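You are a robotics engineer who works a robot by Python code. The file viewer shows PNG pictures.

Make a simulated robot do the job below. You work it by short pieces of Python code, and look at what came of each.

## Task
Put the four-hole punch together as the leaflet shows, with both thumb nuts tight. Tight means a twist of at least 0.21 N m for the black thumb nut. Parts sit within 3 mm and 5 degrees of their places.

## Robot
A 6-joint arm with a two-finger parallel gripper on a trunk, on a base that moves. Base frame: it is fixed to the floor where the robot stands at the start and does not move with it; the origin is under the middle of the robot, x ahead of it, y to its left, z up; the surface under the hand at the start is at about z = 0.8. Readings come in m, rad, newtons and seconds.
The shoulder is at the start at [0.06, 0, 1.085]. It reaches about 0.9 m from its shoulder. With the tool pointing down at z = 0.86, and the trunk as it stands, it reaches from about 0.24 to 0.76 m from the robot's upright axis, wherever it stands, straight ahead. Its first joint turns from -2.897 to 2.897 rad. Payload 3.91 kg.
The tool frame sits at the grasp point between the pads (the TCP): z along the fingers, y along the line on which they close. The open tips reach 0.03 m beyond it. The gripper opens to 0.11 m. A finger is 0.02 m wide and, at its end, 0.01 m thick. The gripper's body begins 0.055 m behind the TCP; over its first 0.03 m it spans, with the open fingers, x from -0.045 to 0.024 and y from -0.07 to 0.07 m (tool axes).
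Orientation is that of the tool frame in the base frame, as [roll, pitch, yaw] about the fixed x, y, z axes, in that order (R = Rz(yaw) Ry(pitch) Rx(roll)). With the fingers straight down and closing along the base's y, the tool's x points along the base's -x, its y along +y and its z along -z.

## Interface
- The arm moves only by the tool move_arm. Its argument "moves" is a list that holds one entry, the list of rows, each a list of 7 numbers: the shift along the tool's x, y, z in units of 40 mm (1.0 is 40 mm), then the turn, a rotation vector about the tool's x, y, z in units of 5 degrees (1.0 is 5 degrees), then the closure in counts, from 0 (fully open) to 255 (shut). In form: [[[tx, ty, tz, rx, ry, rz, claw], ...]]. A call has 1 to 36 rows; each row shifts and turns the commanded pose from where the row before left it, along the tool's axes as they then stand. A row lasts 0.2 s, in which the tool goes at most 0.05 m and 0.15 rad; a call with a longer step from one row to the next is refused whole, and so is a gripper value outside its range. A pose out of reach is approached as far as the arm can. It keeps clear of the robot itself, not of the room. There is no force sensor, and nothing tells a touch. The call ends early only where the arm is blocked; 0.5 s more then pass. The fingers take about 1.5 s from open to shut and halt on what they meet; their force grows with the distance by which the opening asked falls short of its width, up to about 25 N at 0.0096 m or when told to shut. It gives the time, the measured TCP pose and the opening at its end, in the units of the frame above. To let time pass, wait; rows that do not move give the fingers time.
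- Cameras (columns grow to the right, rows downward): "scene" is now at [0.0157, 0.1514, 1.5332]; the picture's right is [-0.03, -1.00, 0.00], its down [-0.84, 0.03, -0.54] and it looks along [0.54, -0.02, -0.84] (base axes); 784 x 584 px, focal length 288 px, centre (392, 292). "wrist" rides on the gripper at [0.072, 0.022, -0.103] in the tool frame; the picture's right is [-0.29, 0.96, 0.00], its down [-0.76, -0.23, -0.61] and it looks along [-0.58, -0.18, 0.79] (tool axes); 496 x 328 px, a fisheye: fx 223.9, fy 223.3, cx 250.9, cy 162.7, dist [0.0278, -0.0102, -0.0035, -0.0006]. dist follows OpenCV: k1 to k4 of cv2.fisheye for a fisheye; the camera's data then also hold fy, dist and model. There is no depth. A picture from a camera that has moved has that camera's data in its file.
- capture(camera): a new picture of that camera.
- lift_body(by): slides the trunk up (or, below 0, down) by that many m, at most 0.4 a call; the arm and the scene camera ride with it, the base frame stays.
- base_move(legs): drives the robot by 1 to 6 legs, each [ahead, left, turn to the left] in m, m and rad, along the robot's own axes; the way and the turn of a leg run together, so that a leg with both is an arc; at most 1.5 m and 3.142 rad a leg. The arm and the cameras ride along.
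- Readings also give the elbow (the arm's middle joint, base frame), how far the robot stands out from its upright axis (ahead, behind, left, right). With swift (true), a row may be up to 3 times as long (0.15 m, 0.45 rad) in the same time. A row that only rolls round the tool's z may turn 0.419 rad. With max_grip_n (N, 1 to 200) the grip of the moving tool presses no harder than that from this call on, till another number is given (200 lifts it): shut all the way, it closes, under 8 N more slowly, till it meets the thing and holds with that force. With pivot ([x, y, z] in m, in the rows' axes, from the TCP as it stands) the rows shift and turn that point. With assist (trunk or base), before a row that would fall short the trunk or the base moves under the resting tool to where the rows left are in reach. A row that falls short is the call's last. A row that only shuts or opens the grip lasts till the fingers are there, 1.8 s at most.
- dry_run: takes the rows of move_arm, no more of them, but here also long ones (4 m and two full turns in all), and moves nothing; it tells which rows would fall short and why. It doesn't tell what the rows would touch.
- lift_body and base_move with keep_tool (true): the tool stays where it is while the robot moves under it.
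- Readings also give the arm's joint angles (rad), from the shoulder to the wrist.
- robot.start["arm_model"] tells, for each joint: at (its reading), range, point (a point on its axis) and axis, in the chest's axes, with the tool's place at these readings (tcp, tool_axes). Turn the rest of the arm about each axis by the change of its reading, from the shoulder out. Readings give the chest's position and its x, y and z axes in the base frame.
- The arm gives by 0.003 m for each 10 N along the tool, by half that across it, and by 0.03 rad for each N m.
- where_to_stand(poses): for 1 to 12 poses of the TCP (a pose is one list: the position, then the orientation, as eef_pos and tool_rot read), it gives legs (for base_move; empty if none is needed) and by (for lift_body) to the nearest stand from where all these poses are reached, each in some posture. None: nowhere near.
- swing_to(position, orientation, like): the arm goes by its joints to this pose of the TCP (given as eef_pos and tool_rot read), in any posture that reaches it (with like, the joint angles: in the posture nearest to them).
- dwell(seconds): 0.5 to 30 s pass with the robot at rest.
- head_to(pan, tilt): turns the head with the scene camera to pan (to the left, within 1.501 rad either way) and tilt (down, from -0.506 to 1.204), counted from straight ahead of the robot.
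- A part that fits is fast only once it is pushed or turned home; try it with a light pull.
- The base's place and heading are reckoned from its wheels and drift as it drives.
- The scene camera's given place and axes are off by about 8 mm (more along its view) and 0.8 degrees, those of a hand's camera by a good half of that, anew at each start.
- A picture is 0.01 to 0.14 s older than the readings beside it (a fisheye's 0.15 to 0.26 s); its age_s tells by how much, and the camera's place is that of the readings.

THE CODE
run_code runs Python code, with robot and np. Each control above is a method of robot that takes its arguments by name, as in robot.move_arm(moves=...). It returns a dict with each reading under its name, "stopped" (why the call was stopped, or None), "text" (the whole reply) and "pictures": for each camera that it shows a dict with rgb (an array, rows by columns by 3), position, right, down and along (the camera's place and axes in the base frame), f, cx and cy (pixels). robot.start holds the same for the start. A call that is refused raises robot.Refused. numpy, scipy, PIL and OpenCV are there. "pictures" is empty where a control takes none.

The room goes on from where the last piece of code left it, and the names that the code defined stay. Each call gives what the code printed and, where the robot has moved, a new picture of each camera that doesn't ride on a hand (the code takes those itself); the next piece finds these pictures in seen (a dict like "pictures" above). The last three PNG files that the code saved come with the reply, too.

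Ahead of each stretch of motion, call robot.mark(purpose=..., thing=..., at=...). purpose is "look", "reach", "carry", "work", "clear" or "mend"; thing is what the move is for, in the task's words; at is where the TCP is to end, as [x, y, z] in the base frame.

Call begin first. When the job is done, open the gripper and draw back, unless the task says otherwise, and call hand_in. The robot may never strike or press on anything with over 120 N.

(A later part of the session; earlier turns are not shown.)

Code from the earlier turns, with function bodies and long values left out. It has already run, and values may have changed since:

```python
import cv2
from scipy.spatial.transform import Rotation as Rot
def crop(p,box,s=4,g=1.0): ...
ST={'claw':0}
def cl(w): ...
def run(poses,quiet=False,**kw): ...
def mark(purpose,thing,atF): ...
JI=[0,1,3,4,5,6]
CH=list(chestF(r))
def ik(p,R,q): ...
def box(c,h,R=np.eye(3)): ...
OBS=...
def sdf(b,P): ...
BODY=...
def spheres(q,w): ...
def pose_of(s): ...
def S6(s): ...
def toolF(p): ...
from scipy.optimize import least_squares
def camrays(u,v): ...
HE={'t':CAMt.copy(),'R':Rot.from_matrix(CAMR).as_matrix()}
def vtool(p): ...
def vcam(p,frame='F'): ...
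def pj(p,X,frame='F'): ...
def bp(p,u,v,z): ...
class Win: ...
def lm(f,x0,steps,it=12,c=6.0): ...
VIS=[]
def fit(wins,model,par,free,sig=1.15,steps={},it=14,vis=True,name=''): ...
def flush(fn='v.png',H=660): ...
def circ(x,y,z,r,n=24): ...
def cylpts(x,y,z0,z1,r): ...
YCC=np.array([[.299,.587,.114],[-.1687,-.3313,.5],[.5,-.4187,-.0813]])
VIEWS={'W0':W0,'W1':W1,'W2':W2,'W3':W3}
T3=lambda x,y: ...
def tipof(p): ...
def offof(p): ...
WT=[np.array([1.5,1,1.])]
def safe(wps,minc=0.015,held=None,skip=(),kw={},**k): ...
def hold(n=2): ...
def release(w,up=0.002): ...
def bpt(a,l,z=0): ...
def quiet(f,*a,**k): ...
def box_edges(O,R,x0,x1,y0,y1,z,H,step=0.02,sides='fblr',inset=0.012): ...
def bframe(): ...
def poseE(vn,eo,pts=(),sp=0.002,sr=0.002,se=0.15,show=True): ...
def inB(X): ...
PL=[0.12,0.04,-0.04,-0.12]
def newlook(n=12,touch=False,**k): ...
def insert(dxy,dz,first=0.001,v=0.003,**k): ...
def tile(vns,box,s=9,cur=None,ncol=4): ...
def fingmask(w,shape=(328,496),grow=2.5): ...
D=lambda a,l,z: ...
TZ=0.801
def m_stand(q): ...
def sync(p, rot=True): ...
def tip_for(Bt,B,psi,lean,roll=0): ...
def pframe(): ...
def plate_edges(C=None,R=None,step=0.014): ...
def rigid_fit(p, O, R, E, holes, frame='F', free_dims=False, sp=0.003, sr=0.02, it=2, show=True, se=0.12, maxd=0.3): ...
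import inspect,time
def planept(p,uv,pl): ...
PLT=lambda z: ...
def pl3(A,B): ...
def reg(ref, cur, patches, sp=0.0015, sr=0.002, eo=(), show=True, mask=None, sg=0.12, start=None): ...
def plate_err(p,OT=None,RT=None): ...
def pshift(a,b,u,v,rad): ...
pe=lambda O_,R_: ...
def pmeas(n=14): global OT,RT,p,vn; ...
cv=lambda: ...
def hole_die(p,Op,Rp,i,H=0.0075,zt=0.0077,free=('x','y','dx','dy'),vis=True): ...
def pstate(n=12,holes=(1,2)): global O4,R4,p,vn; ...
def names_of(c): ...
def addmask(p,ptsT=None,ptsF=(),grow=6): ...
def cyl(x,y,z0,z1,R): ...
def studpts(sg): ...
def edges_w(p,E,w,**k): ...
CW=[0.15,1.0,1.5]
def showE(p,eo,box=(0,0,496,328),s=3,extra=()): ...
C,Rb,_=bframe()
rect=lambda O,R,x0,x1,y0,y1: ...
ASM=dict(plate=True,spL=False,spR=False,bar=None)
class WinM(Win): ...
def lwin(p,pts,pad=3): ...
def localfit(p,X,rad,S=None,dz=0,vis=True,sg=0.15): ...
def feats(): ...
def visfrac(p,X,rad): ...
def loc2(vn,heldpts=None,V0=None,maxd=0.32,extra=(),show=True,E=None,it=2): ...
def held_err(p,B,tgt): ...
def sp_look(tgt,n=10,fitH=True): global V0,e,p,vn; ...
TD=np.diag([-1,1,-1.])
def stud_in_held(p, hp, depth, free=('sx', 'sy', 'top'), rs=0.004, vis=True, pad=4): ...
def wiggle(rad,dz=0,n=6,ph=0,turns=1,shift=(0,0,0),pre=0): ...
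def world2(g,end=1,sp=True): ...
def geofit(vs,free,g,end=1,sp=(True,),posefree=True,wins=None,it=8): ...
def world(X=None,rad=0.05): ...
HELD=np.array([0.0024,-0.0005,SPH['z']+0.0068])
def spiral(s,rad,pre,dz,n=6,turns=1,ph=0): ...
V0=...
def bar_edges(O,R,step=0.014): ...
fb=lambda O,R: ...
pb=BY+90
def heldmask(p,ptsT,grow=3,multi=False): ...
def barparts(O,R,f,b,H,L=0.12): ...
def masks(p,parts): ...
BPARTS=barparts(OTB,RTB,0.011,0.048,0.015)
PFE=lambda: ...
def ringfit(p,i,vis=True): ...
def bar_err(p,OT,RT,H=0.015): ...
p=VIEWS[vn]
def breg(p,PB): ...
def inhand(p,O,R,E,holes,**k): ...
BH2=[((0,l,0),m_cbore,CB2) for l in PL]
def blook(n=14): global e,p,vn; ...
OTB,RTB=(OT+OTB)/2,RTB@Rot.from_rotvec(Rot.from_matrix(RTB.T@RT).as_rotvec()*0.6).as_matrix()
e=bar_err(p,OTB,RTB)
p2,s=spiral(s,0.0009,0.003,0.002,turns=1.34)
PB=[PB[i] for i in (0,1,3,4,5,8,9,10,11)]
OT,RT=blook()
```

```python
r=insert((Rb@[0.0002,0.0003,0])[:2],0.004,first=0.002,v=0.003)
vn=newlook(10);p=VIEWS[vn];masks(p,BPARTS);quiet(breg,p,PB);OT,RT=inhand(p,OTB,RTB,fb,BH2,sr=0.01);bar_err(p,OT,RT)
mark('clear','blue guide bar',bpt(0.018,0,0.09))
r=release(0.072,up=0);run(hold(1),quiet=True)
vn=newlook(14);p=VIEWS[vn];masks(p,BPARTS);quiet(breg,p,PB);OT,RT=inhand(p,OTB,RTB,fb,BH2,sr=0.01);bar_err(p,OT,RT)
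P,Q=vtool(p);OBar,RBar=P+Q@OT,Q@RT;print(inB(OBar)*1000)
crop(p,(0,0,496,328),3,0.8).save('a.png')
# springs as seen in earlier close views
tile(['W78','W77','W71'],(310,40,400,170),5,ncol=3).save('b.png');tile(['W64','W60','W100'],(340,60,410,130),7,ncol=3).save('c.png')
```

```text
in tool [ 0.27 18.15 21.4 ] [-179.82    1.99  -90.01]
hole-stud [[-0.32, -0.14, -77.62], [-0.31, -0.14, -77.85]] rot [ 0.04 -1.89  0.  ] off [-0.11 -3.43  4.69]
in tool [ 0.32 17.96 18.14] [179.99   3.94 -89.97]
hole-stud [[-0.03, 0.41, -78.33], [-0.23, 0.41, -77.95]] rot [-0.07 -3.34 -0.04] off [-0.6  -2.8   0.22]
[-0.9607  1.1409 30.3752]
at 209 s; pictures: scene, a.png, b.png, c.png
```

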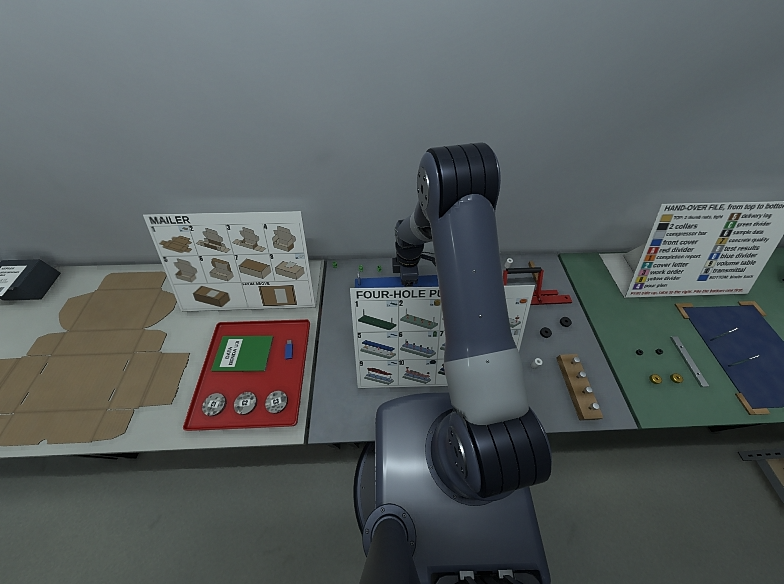

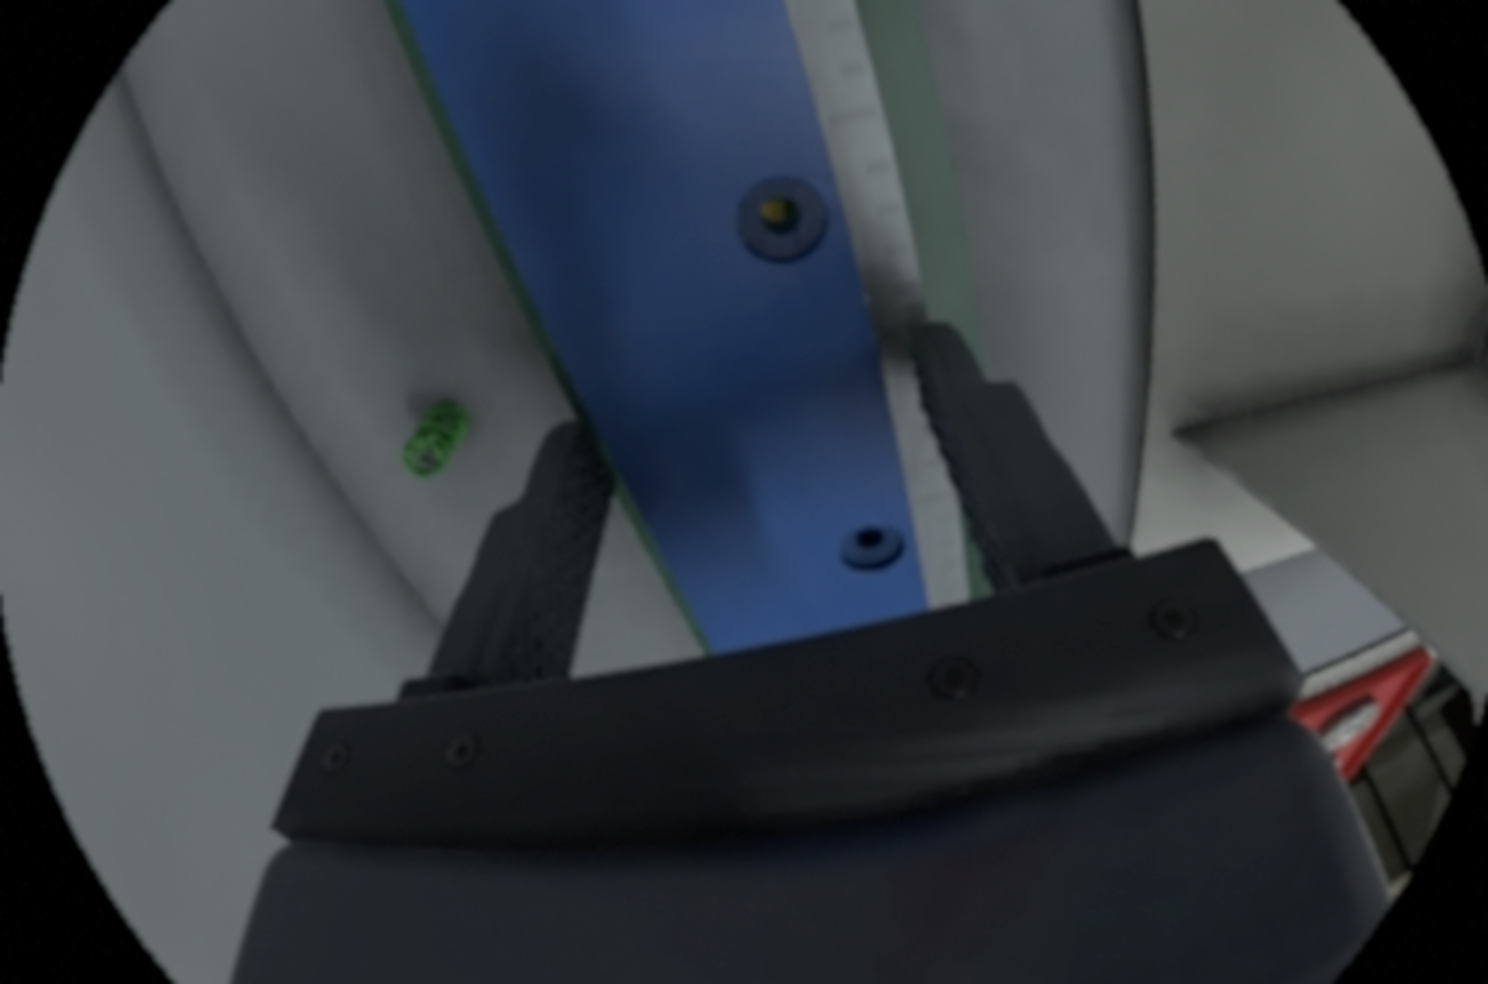

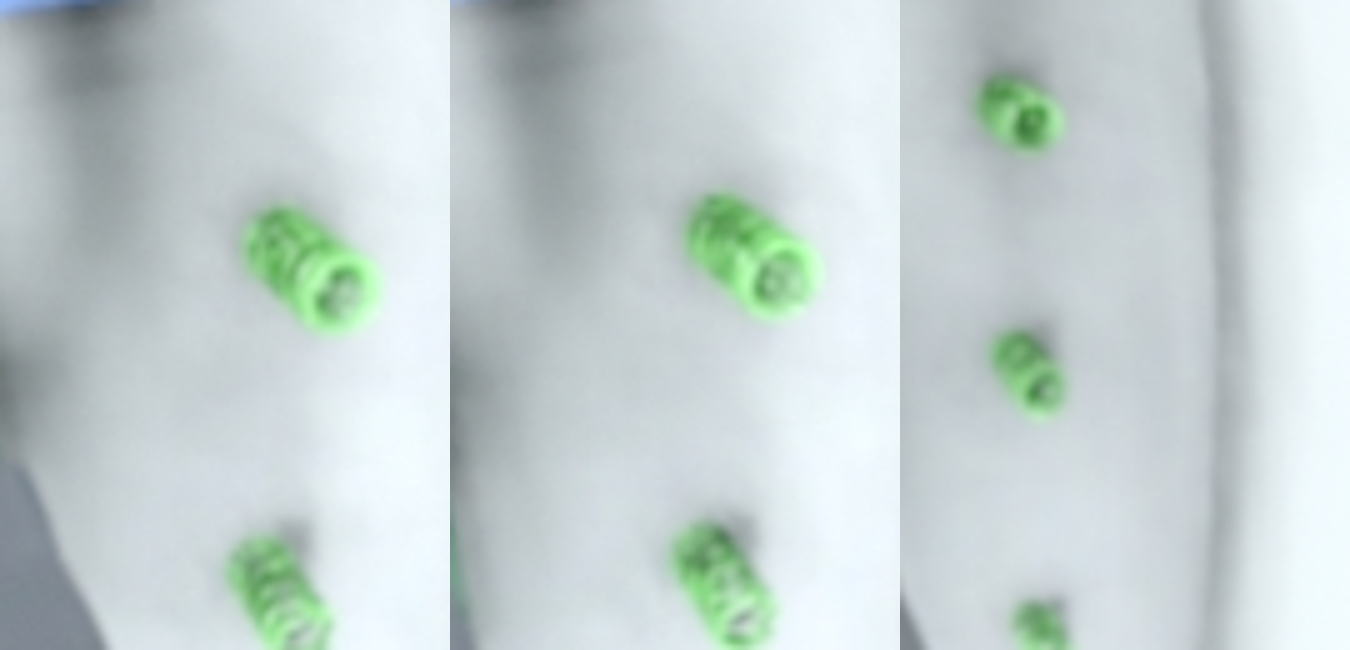

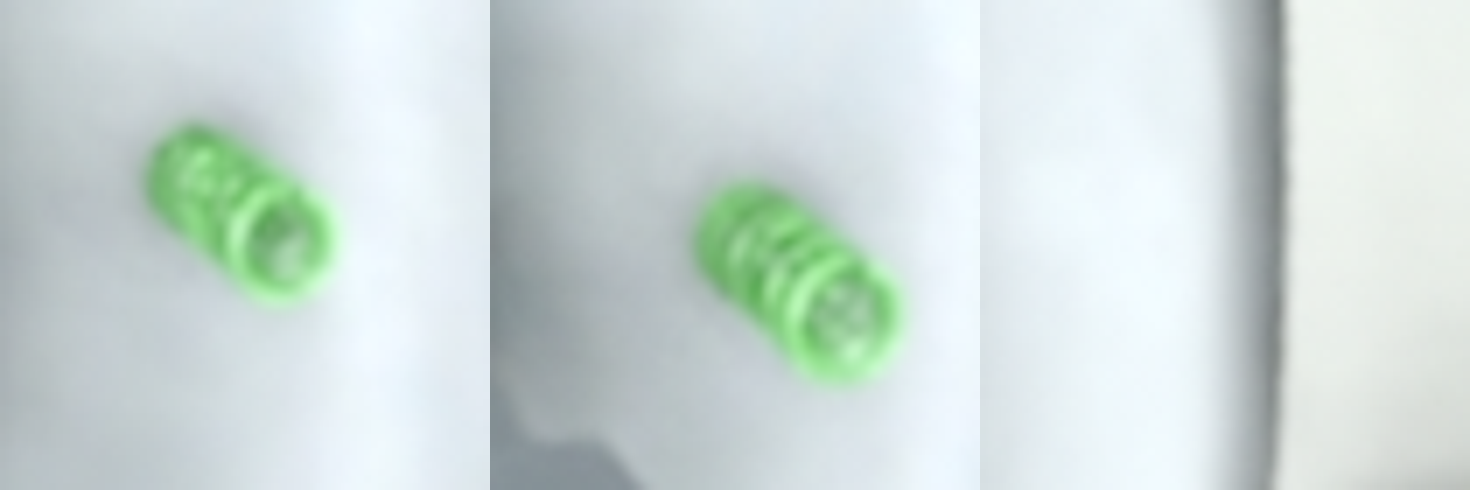

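```python
BG=dict(a=0.0,l=0.0007,z=0.030,roll=0.0,pitch=0.0,yaw=0.0,H=0.015)
def barpose(g):
    R=Rb@Rot.from_rotvec([g['pitch'],g['roll'],g['yaw']]).as_matrix();return bpt(0.025+g['a'],g['l'],g['z'])-R@[0.025,0,0],R
def barsolid(g,X=None,rad=0.03):
    O,R=barpose(g);L=(X-O)@R if X is not None else None
    hs=[]
    for l in PL:
        if L is None or np.hypot(L[0],L[1]-l)<rad: hs+=[('c',0,l,-0.003,1,0.0079),('c',0,l,-1,1,0.0034)]
    return (('b',-0.011,0.0478,-0.165,0.165,-g['H'],0),hs,O,R)
def stackfit(v,wins,free,g,pose=(0,2),it=8,vis=True):
    P0,Q0=vtool(v);W=[(lwin(v,np.vstack([circ(*X,rad),circ(X[0],X[1],X[2]-dz,rad)]),pad=2),X) for X,rad,dz in wins]
    def f(x,full=False):
        q=dict(g);q.update(zip(free,x));d=np.zeros(3);d[list(pose)]=x[len(free):];v['tool']=(P0+Rb@d,Q0)
        out=[w.res(world(X,0.03)+[barsolid(q,X)],1.15,full) for w,X in W];return out if full else np.concatenate(out)
    x,rms=lm(f,[g[k] for k in free]+[0]*len(pose),[0.002 if k in('roll',) else 0.0006 if k in('pitch','yaw') else 0.00015 for k in free]+[0.00015]*len(pose),it)
    for (w,_),syn in zip(W,f(x,True)):
        lo,hi=np.percentile(w.im[w.m],[0.5,99.5]); n=lambda a:np.clip((a-lo)/(hi-lo)*235+10,0,255)
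        if vis: VIS.append(np.vstack([n(w.im),n(syn)*np.where(w.m,1,.4)[...,None],np.clip(128+5*(w.im-syn)*w.m[...,None],0,255)]).astype(np.uint8))
    print({k:round(float(np.degrees(t) if k in('roll','pitch','yaw') else t*1000),2) for k,t in zip(free,x)},'pose',(x[len(free):]*1000).round(2),'rms %.2f'%rms);q=dict(g);q.update(zip(free,x));return q
p.pop('hm',None);VIS.clear();t0=time.time()
wins=[(bpt(0.05,l,0.028),0.007,0) for l in (-0.075,-0.035,0.05)]+[(bpt(-0.011,l,0.03),0.005,0) for l in (-0.065,-0.025)]+[(bpt(-0.033,l,0.004),0.011,0) for l in (-0.065,-0.03)]+[(bpt(0,l,0.03),0.008,0) for l in (-0.04,0.04)]
BG=stackfit(p,wins,['a','l','z','roll','pitch','yaw'],BG);print(time.time()-t0);flush(H=450)
```

```text
{'a': -1.24, 'l': 0.95, 'z': 32.57, 'roll': -1.5, 'pitch': 0.06, 'yaw': 0.04} pose [-0.3   0.82] rms 1.11
43.86570644378662
at 209 s; pictures: v.png
```

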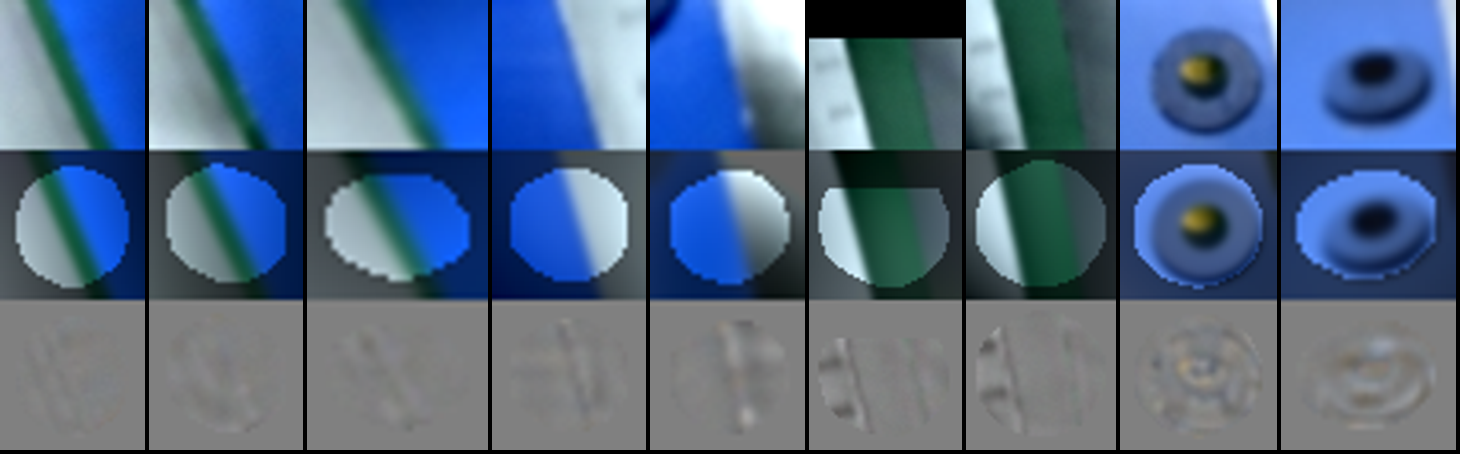

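```python
ASM['bar']=True;BG.update(roll=0,pitch=0,z=0.0315,a=-0.001,l=0.0008,yaw=0)
SPR0={1:(0.757,0.031),2:(0.757,0.12),3:(0.757,0.185),4:(0.775,0.275)}
VS={1:['W64','W65','W60','W70',vn,'W93'],2:['W70','W71','W69','W78'],3:['W70','W71','W69','W78','W77'],4:['W69','W70']}
def greenc(v,X,rad=12):
    u=pj(v,X).round().astype(int);a=v['rgbf'][max(u[1]-rad,0):u[1]+rad+1,max(u[0]-rad,0):u[0]+rad+1].astype(float);g=np.clip((a[...,1]-(a[...,0]+a[...,2])/2)/(a.mean(-1)+5)-0.25,0,0.3)
    vv,uu=np.mgrid[:g.shape[0],:g.shape[1]];return np.array([(g*uu).sum()/g.sum()+max(u[0]-rad,0),(g*vv).sum()/g.sum()+max(u[1]-rad,0)])
SPR={};VIS.clear();print(WT,TZ)
for i,(a_,l_) in SPR0.items():
    X=np.array([a_,l_,0.814])
    for it in range(2):
        cs=[greenc(VIEWS[k],X,16) for k in VS[i]];s_=least_squares(lambda X:np.concatenate([pj(VIEWS[k],X)-c for k,c in zip(VS[i],cs)]+[[(X[2]-0.814)*300]]),X,x_scale=1e-3);X=s_.x
    for k in VS[i]: VIEWS[k].pop('hm',None)
    q=fit([Win(VIEWS[k],cylpts(X[0],X[1],TZ,TZ+0.028,0.007),pad=3) for k in VS[i][:4]],m_stand,dict(x=X[0],y=X[1],h=0.026,R=0.0068,r=0.0045),['x','y','h','R','r'],name='%d %s'%(i,X.round(4)),vis=i in(1,3));SPR[i]=q
flush(H=450)
for uv in ((320,712),(1215,540),(275,828),(1303,682)):
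    d=camrays(*np.array(T3(*uv)))@HE['R'].T;print(uv,HE['t']+d*(0.024-HE['t'][0])/d[0])
```

```text
[array([1.5, 1. , 1. ])] 0.801
1 [0.7553 0.0327 0.8129] x=0.7547 y=0.03337 h=0.02545 R=0.00585 r=0.00352 rms 3.93
2 [0.7537 0.1213 0.8119] x=0.7551 y=0.1202 h=0.01965 R=0.00758 r=0.00489 rms 2.96
3 [0.7565 0.1852 0.8124] x=0.7571 y=0.1849 h=0.01999 R=0.00721 r=0.00405 rms 2.60
4 [0.7733 0.2769 0.8129] x=0.7732 y=0.2770 h=0.02049 R=0.00722 r=0.00400 rms 2.46
(320, 712) [ 0.024  -0.0503 -0.0598]
(1215, 540) [ 0.024   0.0529 -0.0597]
(275, 828) [ 0.024  -0.0497 -0.077 ]
(1303, 682) [ 0.024   0.0529 -0.0768]
at 209 s; pictures: v.png
```

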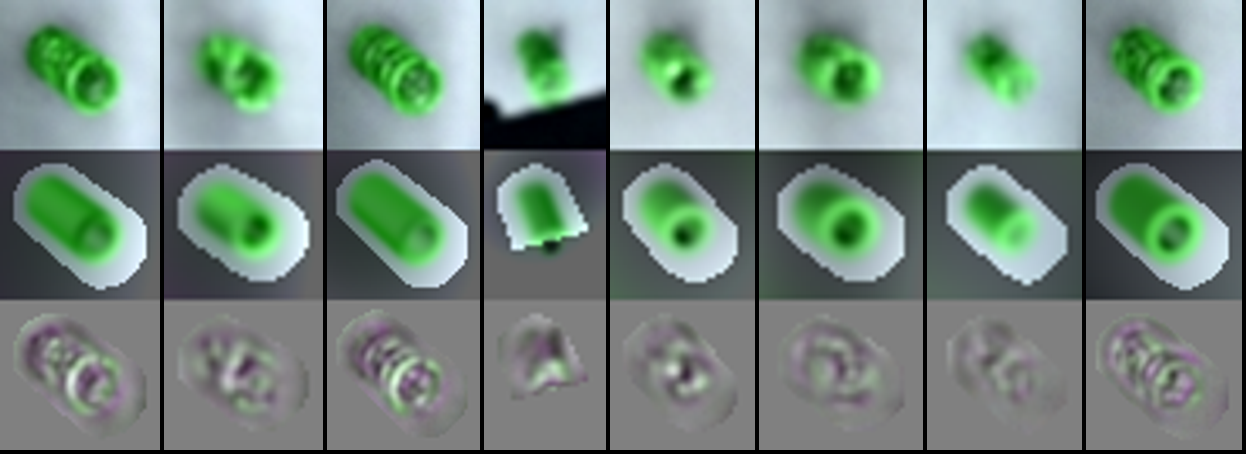

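```python
SPR[1].update(x=0.7552,y=0.0328);SPR[2].update(x=0.755,y=0.1205)
BODY0=BODY.copy();BODY=BODY*[1,0.063/0.07,1]
C,Rb,_=bframe();OBS['stack']=box(bpt(0.0124,0,0.0065),[0.0525,0.17,0.025],Rb)
def qguess(s):
    q0=np.array(ST['r']['joint angles']);az=np.arctan2(s[1]-CH[0][1],s[0]-CH[0][0]);q0[0]=-az;q0[6]=az-np.radians(s[3]);q0[4]=0;return q0
def clr(s,w,skip=(),held=None):
    q,e_=ik(*pose_of(S6(s)),qguess(s));sp,P,Q=spheres(q,w)
    ws=sorted([(sdf(b,X).min()-rad,k,o) for k,(X,rad) in sp.items() for o,b in OBS.items() if o not in skip and (k,o) not in skip])
    return ws[0][0] if e_<0.0005 else -1,ws[:2],q
for i,q in SPR.items():
    res=[]
    for lean in (0,-6,-10,-14,-18):
        row=[(clr((q['x'],q['y'],0.811,psi,lean),0.028),psi) for psi in range(-30,41,10)];b=max(row,key=lambda t:t[0][0])
        print(i,lean,b[1],'%.0f'%(b[0][0]*1000),[(k,o,round(d*1000)) for d,k,o in b[0][1]],b[0][2][JI].round(2))
print(OBS['wall'])
```

```text
1 0 0 3 [('wrist', 'wall', 3), ('fore', 'wall', 9)] [-0.15  1.27  0.97  0.    0.9   0.15]
1 -6 0 19 [('body', 'wall', 19), ('wrist', 'wall', 27)] [-0.16  1.23  1.09 -0.02  0.72  0.18]
1 -10 0 25 [('fing', 'stack', 25), ('body', 'wall', 25)] [-0.16  1.2   1.16 -0.05  0.6   0.2 ]
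1 -14 0 21 [('fing', 'stack', 21), ('body', 'wall', 32)] [-0.17  1.18  1.23 -0.09  0.49  0.24]
1 -18 0 18 [('fing', 'stack', 18), ('body', 'stack', 33)] [-0.17  1.17  1.29 -0.14  0.37  0.3 ]
2 0 0 3 [('wrist', 'wall', 3), ('fore', 'wall', 9)] [-0.3   1.32  0.87  0.    0.96  0.3 ]
2 -6 0 18 [('cam', 'studL', 18), ('body', 'wall', 19)] [-0.31  1.27  0.99 -0.04  0.78  0.34]
2 -10 10 15 [('body', 'wall', 15), ('fing', 'stack', 26)] [-0.31  1.24  1.07 -0.04  0.66  0.16]
2 -14 10 21 [('body', 'wall', 21), ('fing', 'stack', 23)] [-0.31  1.22  1.15 -0.06  0.54  0.18]
2 -18 10 19 [('fing', 'stack', 19), ('body', 'studL', 21)] [-0.31  1.2   1.21 -0.1   0.42  0.23]
3 0 0 1 [('wrist', 'wall', 1), ('fore', 'wall', 7)] [-0.39  1.38  0.72  0.    1.04  0.39]
3 -6 0 14 [('cam', 'studL', 14), ('body', 'wall', 17)] [-0.41  1.32  0.86 -0.05  0.86  0.44]
3 -10 -10 13 [('body', 'wall', 13), ('cam', 'studL', 23)] [-0.43  1.3   0.92 -0.14  0.78  0.7 ]
3 -14 -10 19 [('body', 'wall', 19), ('cam', 'studL', 22)] [-0.45  1.28  0.99 -0.22  0.69  0.78]
3 -18 -10 21 [('cam', 'studL', 21), ('fing', 'stack', 22)] [-0.46  1.26  1.05 -0.33  0.6   0.89]
4 0 0 -15 [('wrist', 'wall', -15), ('fore', 'wall', -9)] [-0.51  1.6   0.24  0.    1.3   0.51]
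4 -6 0 -7 [('wrist', 'mailer', -7), ('cam', 'mailer', -6)] [-0.53  1.5   0.47 -0.06  1.09  0.55]
4 -10 10 -3 [('body', 'wall', -3), ('wrist', 'mailer', 0)] [-0.53  1.44  0.6  -0.08  0.94  0.4 ]
4 -14 10 3 [('body', 'wall', 3), ('body', 'mailer', 5)] [-0.54  1.4   0.71 -0.12  0.81  0.44]
4 -18 10 5 [('body', 'mailer', 5), ('body', 'wall', 10)] [-0.55  1.37  0.79 -0.18  0.69  0.49]
(array([0.905, 0.   , 1.5  ]), array([0.095, 2.   , 1.5  ]), array([[1., 0., 0.],
       [0., 1., 0.],
       [0., 0., 1.]]))
at 209 s; pictures: none, as the robot has not moved
```

```python
s0=ST['s'].copy();q=SPR[1];LEAN=-8
wps=[(s0[0],s0[1],0.885,pb,0,0),(0.71,0.033,0.885,25,-4,0),(q['x']-0.001,q['y'],0.862,0,LEAN,0),(q['x']-0.001,q['y'],0.834,0,LEAN,0)]
mark('reach','green spring',(q['x'],q['y'],0.84))
r=safe(wps,minc=0.003,blend=[0.02,0.03,0.015],claw=cl(0.030),claw_at=0.25,skip=());run(hold(1),quiet=True)
vn=newlook(12);p=VIEWS[vn];VIS.clear()
SPG=dict(h=0.0205,R=0.0072,r=0.0045)
def spring_stand(p,X):
    X=np.array([X[0],X[1],TZ+0.0105]);X=bp(p,*greenc(p,X,22),X[2]);X=bp(p,*greenc(p,X,20),X[2])
    return fit([Win(p,cylpts(X[0],X[1],TZ,TZ+0.021,0.0072),pad=3)],m_stand,dict(SPG,x=X[0],y=X[1]),['x','y','h','R','r'],name='spring')
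q=spring_stand(p,(q['x'],q['y']));print(tipof(p),offof(p));flush(H=500)
crop(p,(0,0,496,328),3,0.8).save('a.png')
```

```text
rows 15 ik 0.0000 lim 0.90 fing/stack 3@0, body/wall 23@14, wrist/wall 37@14, flange/wall 41@14
t 212.8 meas [0.7468 0.0321 0.8647] err mm [-3.2 -0.7  1. ] rot err [-0.03  0.09  0.03] open 0.0299 q [-0.161, 1.157, 0.0, 1.161, -0.037, 0.684, 0.188]
spring x=0.7583 y=0.03362 h=0.01992 R=0.00766 r=0.00570 rms 3.52
[0.7517 0.0319 0.8343] [-0.0025 -0.0009  0.0003]
at 213 s; pictures: scene, v.png, a.png
```

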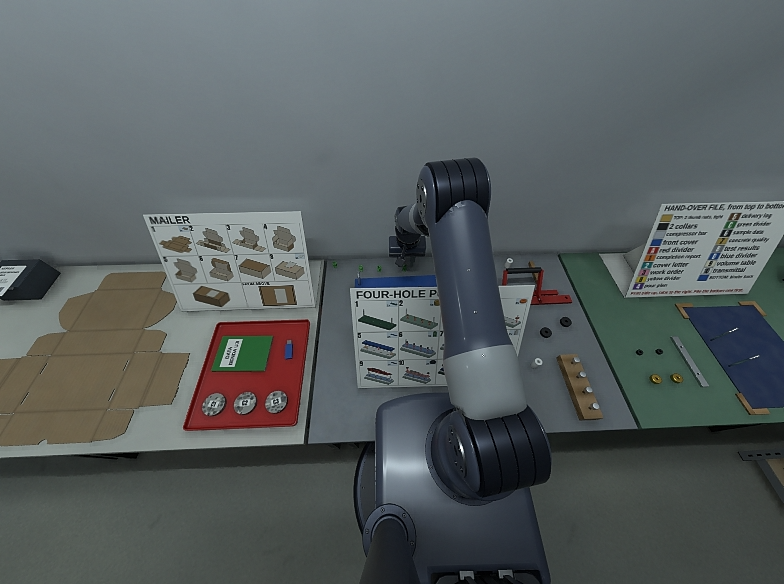

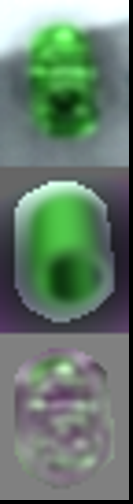

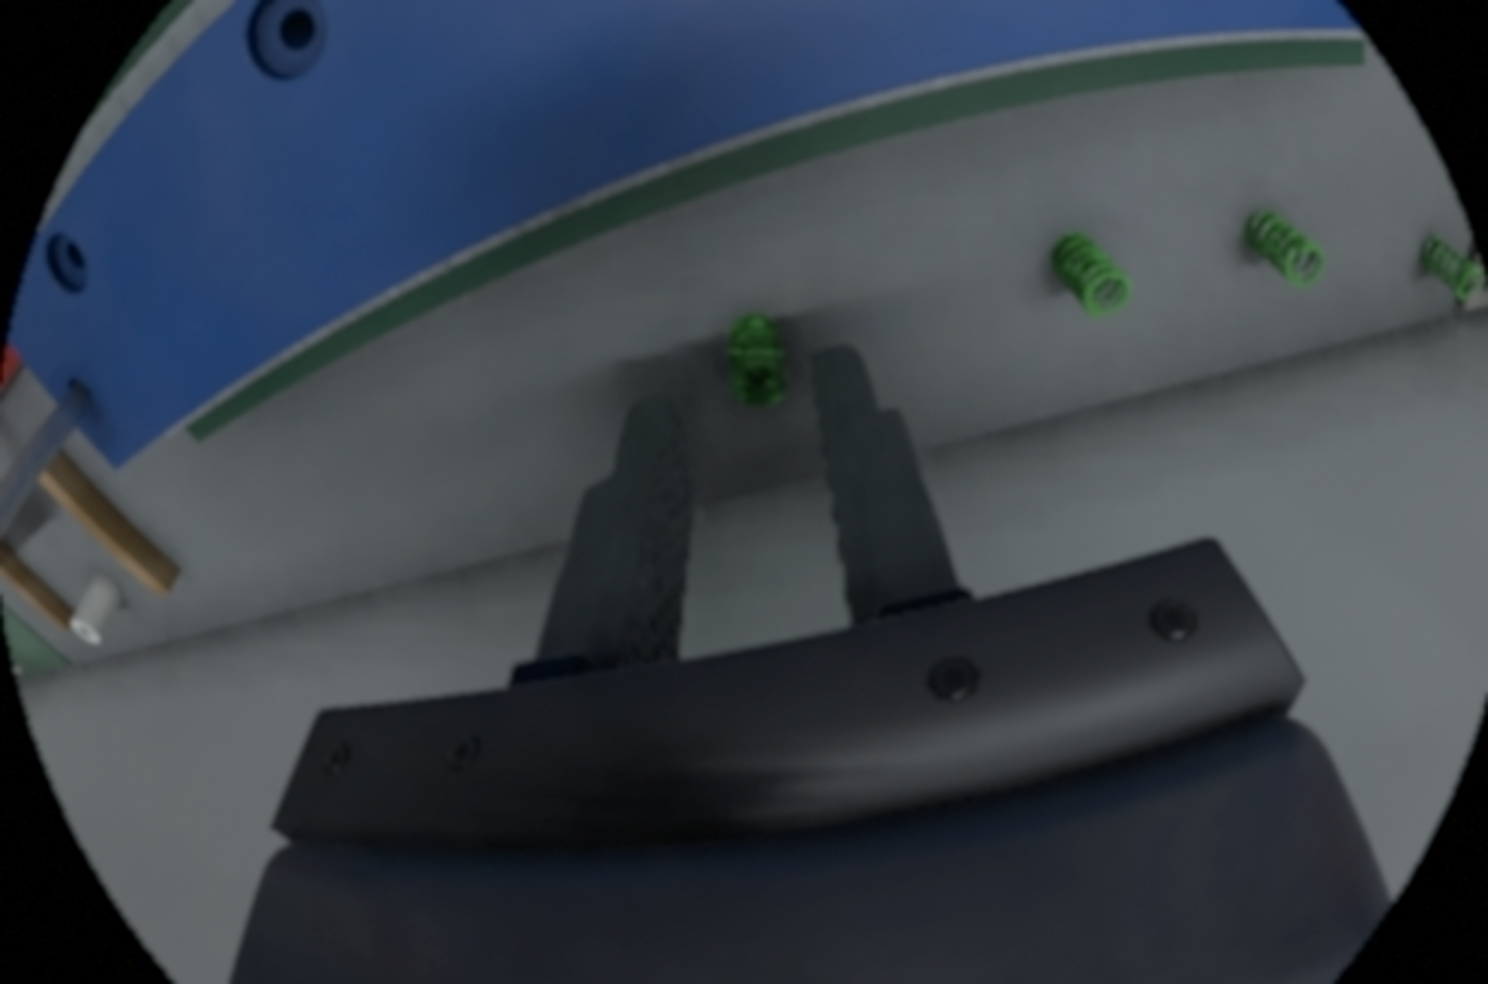

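```python
def helix(q):
    N=q['N'];n=int(abs(N)*20);t=np.linspace(0,1,n);w=q['w'];th=q['ph']+2*np.pi*N*t
    H=np.c_[q['Rm']*np.cos(th),q['Rm']*np.sin(th),w+(q['h']-2*w)*t];a=np.linspace(0,2*np.pi,25)
    ring=lambda z:np.c_[q['Rm']*np.cos(a),q['Rm']*np.sin(a),z+0*a]
    return [H,ring(w),ring(q['h']-w)]
class HW:
    def __init__(s,p,pts,frame='F',pad=4):
        w=Win(p,pts,frame=frame,pad=pad);s.p=p;s.w=w;s.frame=frame;s.box=np.array(w.box);s.m=w.m;s.Y=w.im@YCC.T
        vv,uu=np.mgrid[:w.H,:w.W];s.uv=np.stack([uu+s.box[0],vv+s.box[1]],-1).astype(float)
        ss=3;g=(np.arange(ss)+.5)/ss-.5;v2=(np.arange(w.H)[:,None]+g).ravel()+s.box[1];u2=(np.arange(w.W)[:,None]+g).ravel()+s.box[0];s.g=np.stack(np.meshgrid(u2,v2),-1).reshape(-1,2);s.ss=ss
    def res(s,curves,wr,full=False):
        from scipy.spatial import cKDTree
        o,_=vcam(s.p,s.frame);X=np.vstack([np.vstack([c[:-1]+(c[1:]-c[:-1])*f for f in (0,.25,.5,.75)]) for c in curves]);U=pj(s.p,X,s.frame);rad=224*wr/np.linalg.norm(X-o,axis=1).mean()*1.03
        d,_=cKDTree(U).query(s.g);m=np.clip((rad-d)*s.ss+0.5,0,1).reshape(s.w.H*s.ss,-1).astype(np.float32);m=cv2.resize(m,(s.w.W,s.w.H),interpolation=cv2.INTER_AREA)
        x,y=s.w.x,s.w.y;out=np.zeros_like(s.Y)
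        for sg,ch in ((1.1,[0]),(1.42,[1,2])):
            b=cv2.GaussianBlur(m,(0,0),sg,borderType=cv2.BORDER_REPLICATE).astype(float);B=np.stack([1+0*x,b,b*x,b*y,b*x*x,b*y*y]+[(1-b)*k for k in (x,y,x*x,y*y,x*y)],-1);A=B[s.m]
            out[...,ch]=B@np.linalg.solve(A.T@A+np.diag([1e-6,1e-3]+[0.1]*9),A.T@s.Y[s.m][:,ch])
        if full: return out@np.linalg.inv(YCC).T
        return ((out-s.Y)[s.m]*[0.7,1,1]).ravel()
HX=dict(N=5.0,w=0.0009,Rm=0.0063,h=0.0205,ph=0.0,lean=0.0)
def fit_helix(ws,q,free,place,phases=(0,1.05,2.1,3.15,4.2,5.25),vis=True,name='',it=8):
    st=dict(N=0.02,ph=0.08,lean=0.5,roll=0.5,w=0.00005)
    def run_(q,free,it):
        def f(x):
            k=dict(q);k.update(zip(free,x));O,R=place(k);cs=[O+c@R.T for c in helix(k)];return np.concatenate([w.res(cs,k['w']) for w in ws])
        x,rms=lm(f,[q[k] for k in free],[st.get(k,0.00012) for k in free],it);k=dict(q);k.update(zip(free,x));k['rms']=rms;return k
    if phases: q=min([run_(dict(q,ph=ph),['x','y','ph'],4) for ph in phases],key=lambda k:k['rms'])
    q=run_(q,list(free),it)
    if vis:
        O,R=place(q);cs=[O+c@R.T for c in helix(q)]
        for w in ws:
            syn=w.res(cs,q['w'],True);im=w.w.im;lo,hi=np.percentile(im[w.m],[0.5,99.5]);n=lambda a:np.clip((a-lo)/(hi-lo)*235+10,0,255)
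            VIS.append(np.vstack([n(im),n(syn)*np.where(w.m,1,.4)[...,None],np.clip(128+5*(im-syn)*w.m[...,None],0,255)]).astype(np.uint8))
    print(name,{k:round(float(q[k])*(1 if k in('N','ph','lean','roll') else 1000),2) for k in free},'rms %.2f'%q['rms']);return q
onT=lambda q:(np.array([q['x'],q['y'],TZ]),np.eye(3))
VIS.clear();t0=time.time()
ws=[HW(VIEWS[k],cylpts(0.7552,0.0328,TZ,TZ+0.022,0.0073),pad=3) for k in ('W60','W64')]
res=[]
for N in (3.5,4,4.5,5,5.5,6,-4,-5): res.append(fit_helix(ws,dict(HX,N=N,x=0.7552,y=0.0328),['x','y','ph','h','Rm','w'],onT,phases=(0,1.6,3.1,4.7),vis=False,name=str(N),it=5))
q=min(res,key=lambda k:k['rms']);q=fit_helix(ws,q,['x','y','ph','h','Rm','w','N'],onT,phases=());flush(H=600);print(time.time()-t0)
```

```text
3.5 {'x': 754.97, 'y': 32.56, 'ph': -3.02, 'h': 23.12, 'Rm': 5.22, 'w': 1.22} rms 2.19
4 {'x': 755.08, 'y': 32.47, 'ph': 3.57, 'h': 23.19, 'Rm': 5.35, 'w': 0.98} rms 2.20
4.5 {'x': 755.0, 'y': 32.54, 'ph': 3.88, 'h': 23.07, 'Rm': 5.41, 'w': 0.99} rms 2.19
5 {'x': 754.99, 'y': 32.55, 'ph': 1.4, 'h': 23.16, 'Rm': 5.41, 'w': 0.9} rms 2.19
5.5 {'x': 754.94, 'y': 32.59, 'ph': 4.45, 'h': 23.18, 'Rm': 5.48, 'w': 0.83} rms 2.19
6 {'x': 755.03, 'y': 32.52, 'ph': -0.87, 'h': 22.99, 'Rm': 5.49, 'w': 0.73} rms 2.17
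-4 {'x': 755.13, 'y': 32.47, 'ph': 1.48, 'h': 23.15, 'Rm': 5.36, 'w': 1.0} rms 2.21
-5 {'x': 755.01, 'y': 32.61, 'ph': 4.11, 'h': 23.2, 'Rm': 5.37, 'w': 0.87} rms 2.18
 {'x': 755.07, 'y': 32.5, 'ph': 1.63, 'h': 22.91, 'Rm': 5.45, 'w': 0.73, 'N': 5.56} rms 2.17
80.87011694908142
at 213 s; pictures: v.png
```

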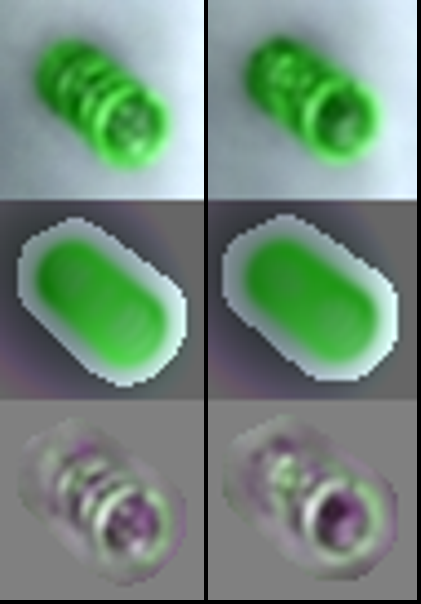

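```python
HX=dict(N=6.0,w=0.0008,Rm=0.00545,h=0.0229,ph=0.0,lean=0.0)
def spring_stand(p,X,free=('x','y')):
    X=np.array([X[0],X[1],TZ+0.0115]);X=bp(p,*greenc(p,X,22),X[2]);X=bp(p,*greenc(p,X,20),X[2])
    return fit_helix([HW(p,cylpts(X[0],X[1],TZ,TZ+0.023,0.0065),pad=4)],dict(HX,x=X[0],y=X[1]),free,onT,phases=(),name='spring')
def inT(q):
    R=Rot.from_euler('y',-q['lean'],degrees=True).as_matrix()@Rot.from_euler('x',q.get('roll',0),degrees=True).as_matrix()@TD
    return np.array([q['x'],q['y'],q['z']]),R
def spring_held(p,q,free=('x','y')):
    O,R=inT(q);pts=O+cylpts(0,0,0,0.023,0.0065)@R.T
    return fit_helix([HW(p,pts,frame='T',pad=4)],q,free,inT,phases=(),name='held')
VIS.clear();q=spring_stand(p,(0.757,0.033));spring_stand(p,(0.757,0.033),('x','y','h','Rm'))
def spring_down(q,psi,lean):
    global p,vn,qs_
    tg=np.array([q['x']+0.0005*0,q['y'],TZ+0.0115])-offof(p)
    r=safe([(*tg,psi,lean,0)],minc=0.002,v=0.014);run(hold(1),quiet=True)
    vn=newlook(12);p=VIEWS[vn];q2=spring_stand(p,(q['x'],q['y']));P,Q=vtool(p);Bt=Q.T@(np.array([q2['x'],q2['y'],TZ])-P);print('spring foot in tool',(Bt*1000).round(2),'tip',tipof(p))
    qs_=dict(HX,x=Bt[0],y=Bt[1],z=Bt[2],lean=lean);return Bt
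Bt=spring_down(q,0,LEAN);flush(H=500);crop(p,(150,60,350,230),6,0.8).save('a.png')
```

```text
spring {'x': 755.88, 'y': 32.41} rms 2.13
spring {'x': 755.27, 'y': 32.53, 'h': 23.86, 'Rm': 4.89} rms 2.10
rows 3 ik 0.0000 lim 0.84 body/wall 19@2, fing/stack 29@0, wrist/wall 32@2, flange/wall 37@2
t 214.1 meas [0.7522 0.0309 0.8441] err mm [-2.  -2.4  2.2] rot err [-0.03  0.09  0.03] open 0.0299 q [-0.159, 1.21, 0.0, 1.127, -0.037, 0.667, 0.187]
spring {'x': 756.48, 'y': 32.29} rms 1.99
spring foot in tool [ 1.72  0.84 42.1 ] tip [0.7565 0.0314 0.8132]
at 214 s; pictures: scene, v.png, a.png
```

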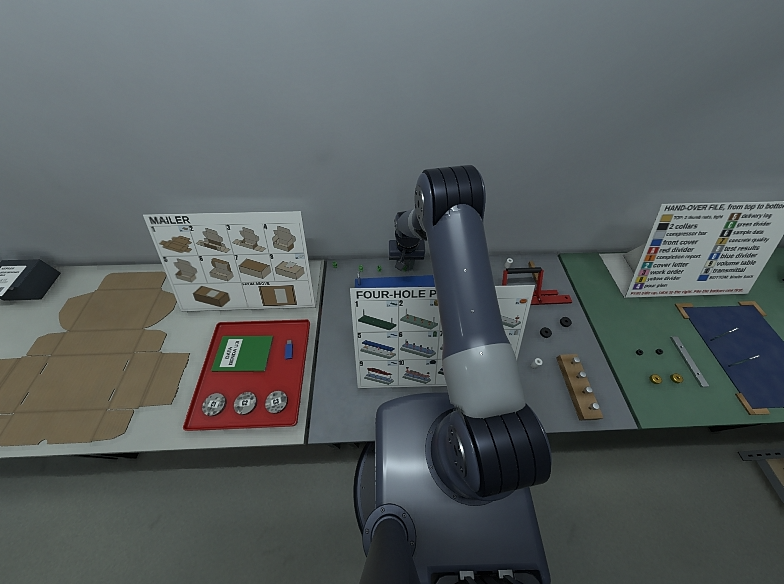

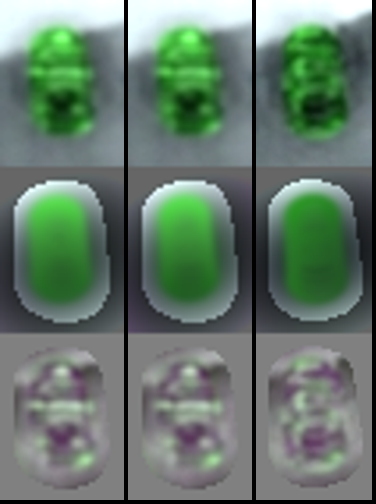

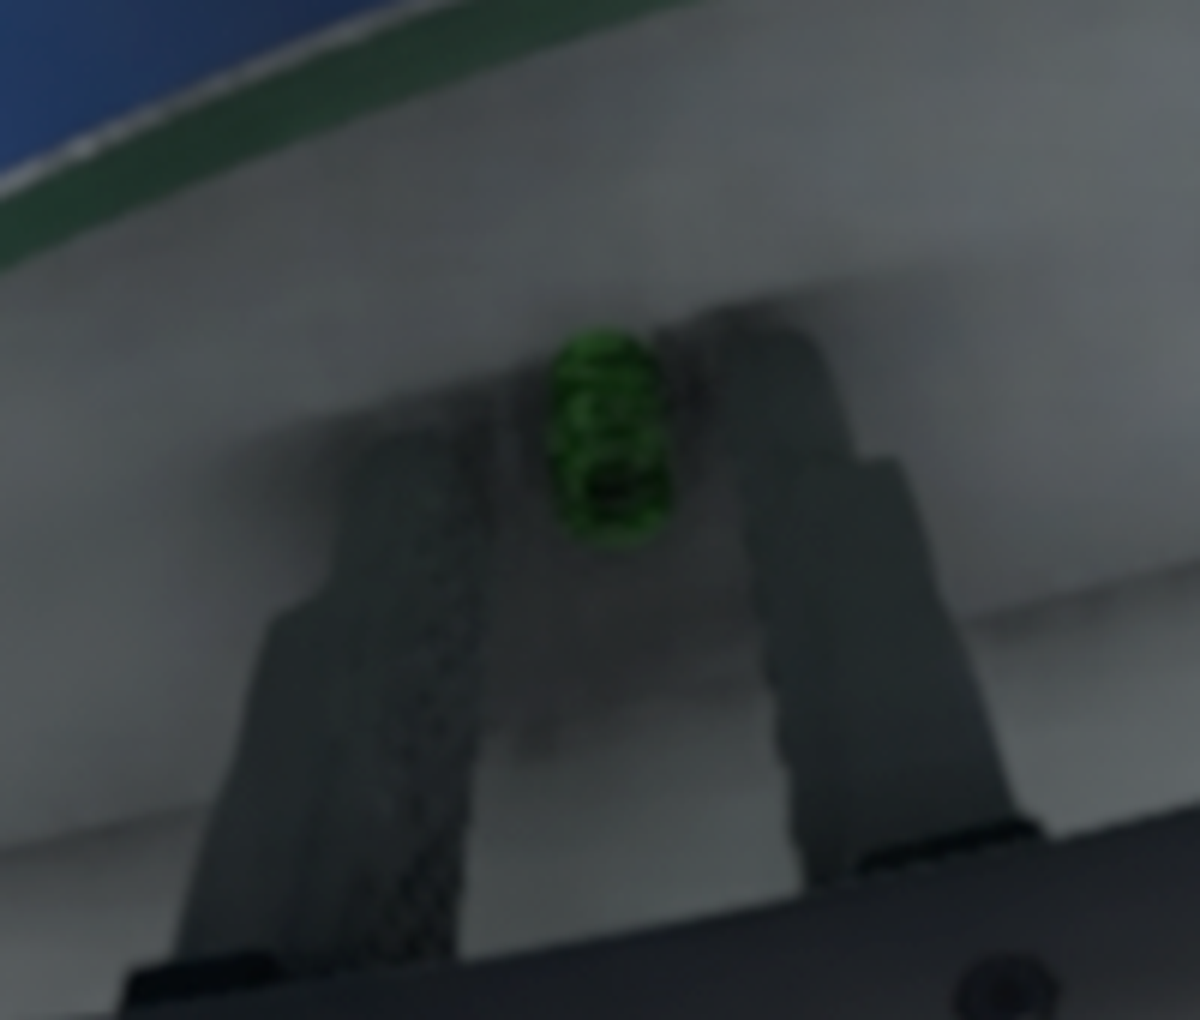

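```python
def spring_close():
    global p,vn,qs_,HELD,SGP
    r=run([(ST['p'],ST['R'],255)],max_grip_n=9);run(hold(1),quiet=True)
    vn=newlook(12);p=VIEWS[vn];qs_=spring_held(p,dict(qs_,y=-0.0003));HELD=np.array([qs_['x'],qs_['y'],qs_['z']]);O,R=inT(qs_);SGP=O+cylpts(0,0,0,0.023,0.0066)@R.T
    return r['opening']
def barpt(a,l,z=0): O,R=barpose(BG);return O+R@[a,l,z]
def inBar(X): O,R=barpose(BG);return (X-O)@R
FILLED=set()
def loc3(vn,heldpts=None,V0=None,maxd=0.24,show=True,skip=(),it=2):
    p=VIEWS[vn]
    if V0 is not None: P,Q=toolF(p);p['tool']=(P+V0[:3],Q)
    if heldpts is not None: heldmask(p,heldpts)
    addmask(p,heldpts,[studpts(1),studpts(-1)]+[cyl(*barpt(0,PL[i])[:2],0.85,0.875 if ASM.get('pun',{}).get(i) is None else 0.895,0.009) for i in FILLED]);p['vm']=fingmask(p['w'])&p.get('hm',True)
    fs=[(barpt(0,PL[i]),0.0085,0,0.15) for i in range(4) if i not in FILLED and i not in skip]+[(barpt(a,0.163*sg),0.006,0,0.25) for sg in (1,-1) for a in (-0.009,0.046)]
    for i in range(it):
        F_=[localfit(p,X,rad,S=world(X,0.03)+[barsolid(BG,X)],dz=dz,vis=show>1 and i==it-1,sg=sg) for X,rad,dz,sg in fs if np.linalg.norm(X-vcam(p)[0])<maxd and visfrac(p,X,rad)>0.8]
        O,R=barpose(BG);eo=edges_w(p,[e_ for e_ in box_edges(O,R,-0.011,0.0478,-0.165,0.165,0,0.015,step=0.02,sides='fb')],CW,maxd=min(maxd,0.19),rng=0.003 if i==0 else 0.0015)
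        eo=[e_ for e_ in eo if e_['nm']=='b' or (vcam(p)[0]-e_['X'])@R[:,0]>0]
        poseE(vn,eo,[f[0] for f in F_],sp=0.0025,se=0.3,show=show and i==it-1)
    return p['V']
w=spring_close();assert 0.008<w<0.016;flush('b.png',H=400)
def spring_carry(i,psi,lean,up=0.885,via=()):
    global p,vn,V0,e
    s0=ST['s'].copy();s=tip_for(barpt(0,PL[i],0.006),HELD,psi,lean)
    mark('carry','green spring',barpt(0,PL[i],0.04))
    wps=[(s0[0],s0[1],up,s0[3],s0[4],0),*via,(s[0],s[1],up,psi,lean,0),s]
    r=safe(wps,minc=0.003,held=SGP,blend=0.022,skip=(('held','stack'),));run(hold(1),quiet=True)
    vn=newlook(12);p=VIEWS[vn];V0=loc3(vn,SGP,skip=(i,),show=2);P,Q=vtool(p);e=inBar(P+Q@HELD)-[0,PL[i],0];print('foot-bore',(e*1000).round(2))
VIS.clear();spring_carry(3,0,LEAN,up=0.89);flush(H=400)
showE(p,p['eo'],(0,0,496,328),3,[circ(*barpt(0,l),0.0079) for l in PL]).save('a.png')
```

```text
t 216.1 meas [0.7519 0.031  0.844 ] err mm [-2.3 -2.3  2.1] rot err [-0.03  0.27  0.2 ] open 0.0126 q [-0.159, 1.211, 0.0, 1.122, -0.033, 0.674, 0.182]
held {'x': 1.66, 'y': -0.7} rms 1.56
rows 7 ik 0.0000 lim 0.88 fing/studR 14@5, fing/stack 17@6, body/wall 19@0, held/studR 28@6
t 218.3 meas [ 0.644  -0.0914  0.8989] err mm [ 0.3 -2.4 -0.3] rot err [0.03 0.27 0.21] open 0.0126 q [0.084, 0.908, 0.0, 1.613, 0.028, 0.487, -0.11]
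W106 corr [-0.45 -1.21 -0.08] +- [0.21 0.16 0.24] [ 0.02 -0.   -0.05] edges {} pts [[-0.01, -0.08], [0.03, 0.17], [-0.06, -0.24]] tip-cmd [ 0.25 -2.99 -1.25]
foot-bore [ 0.08 -2.97  4.75]
at 219 s; pictures: scene, b.png, v.png, a.png
```

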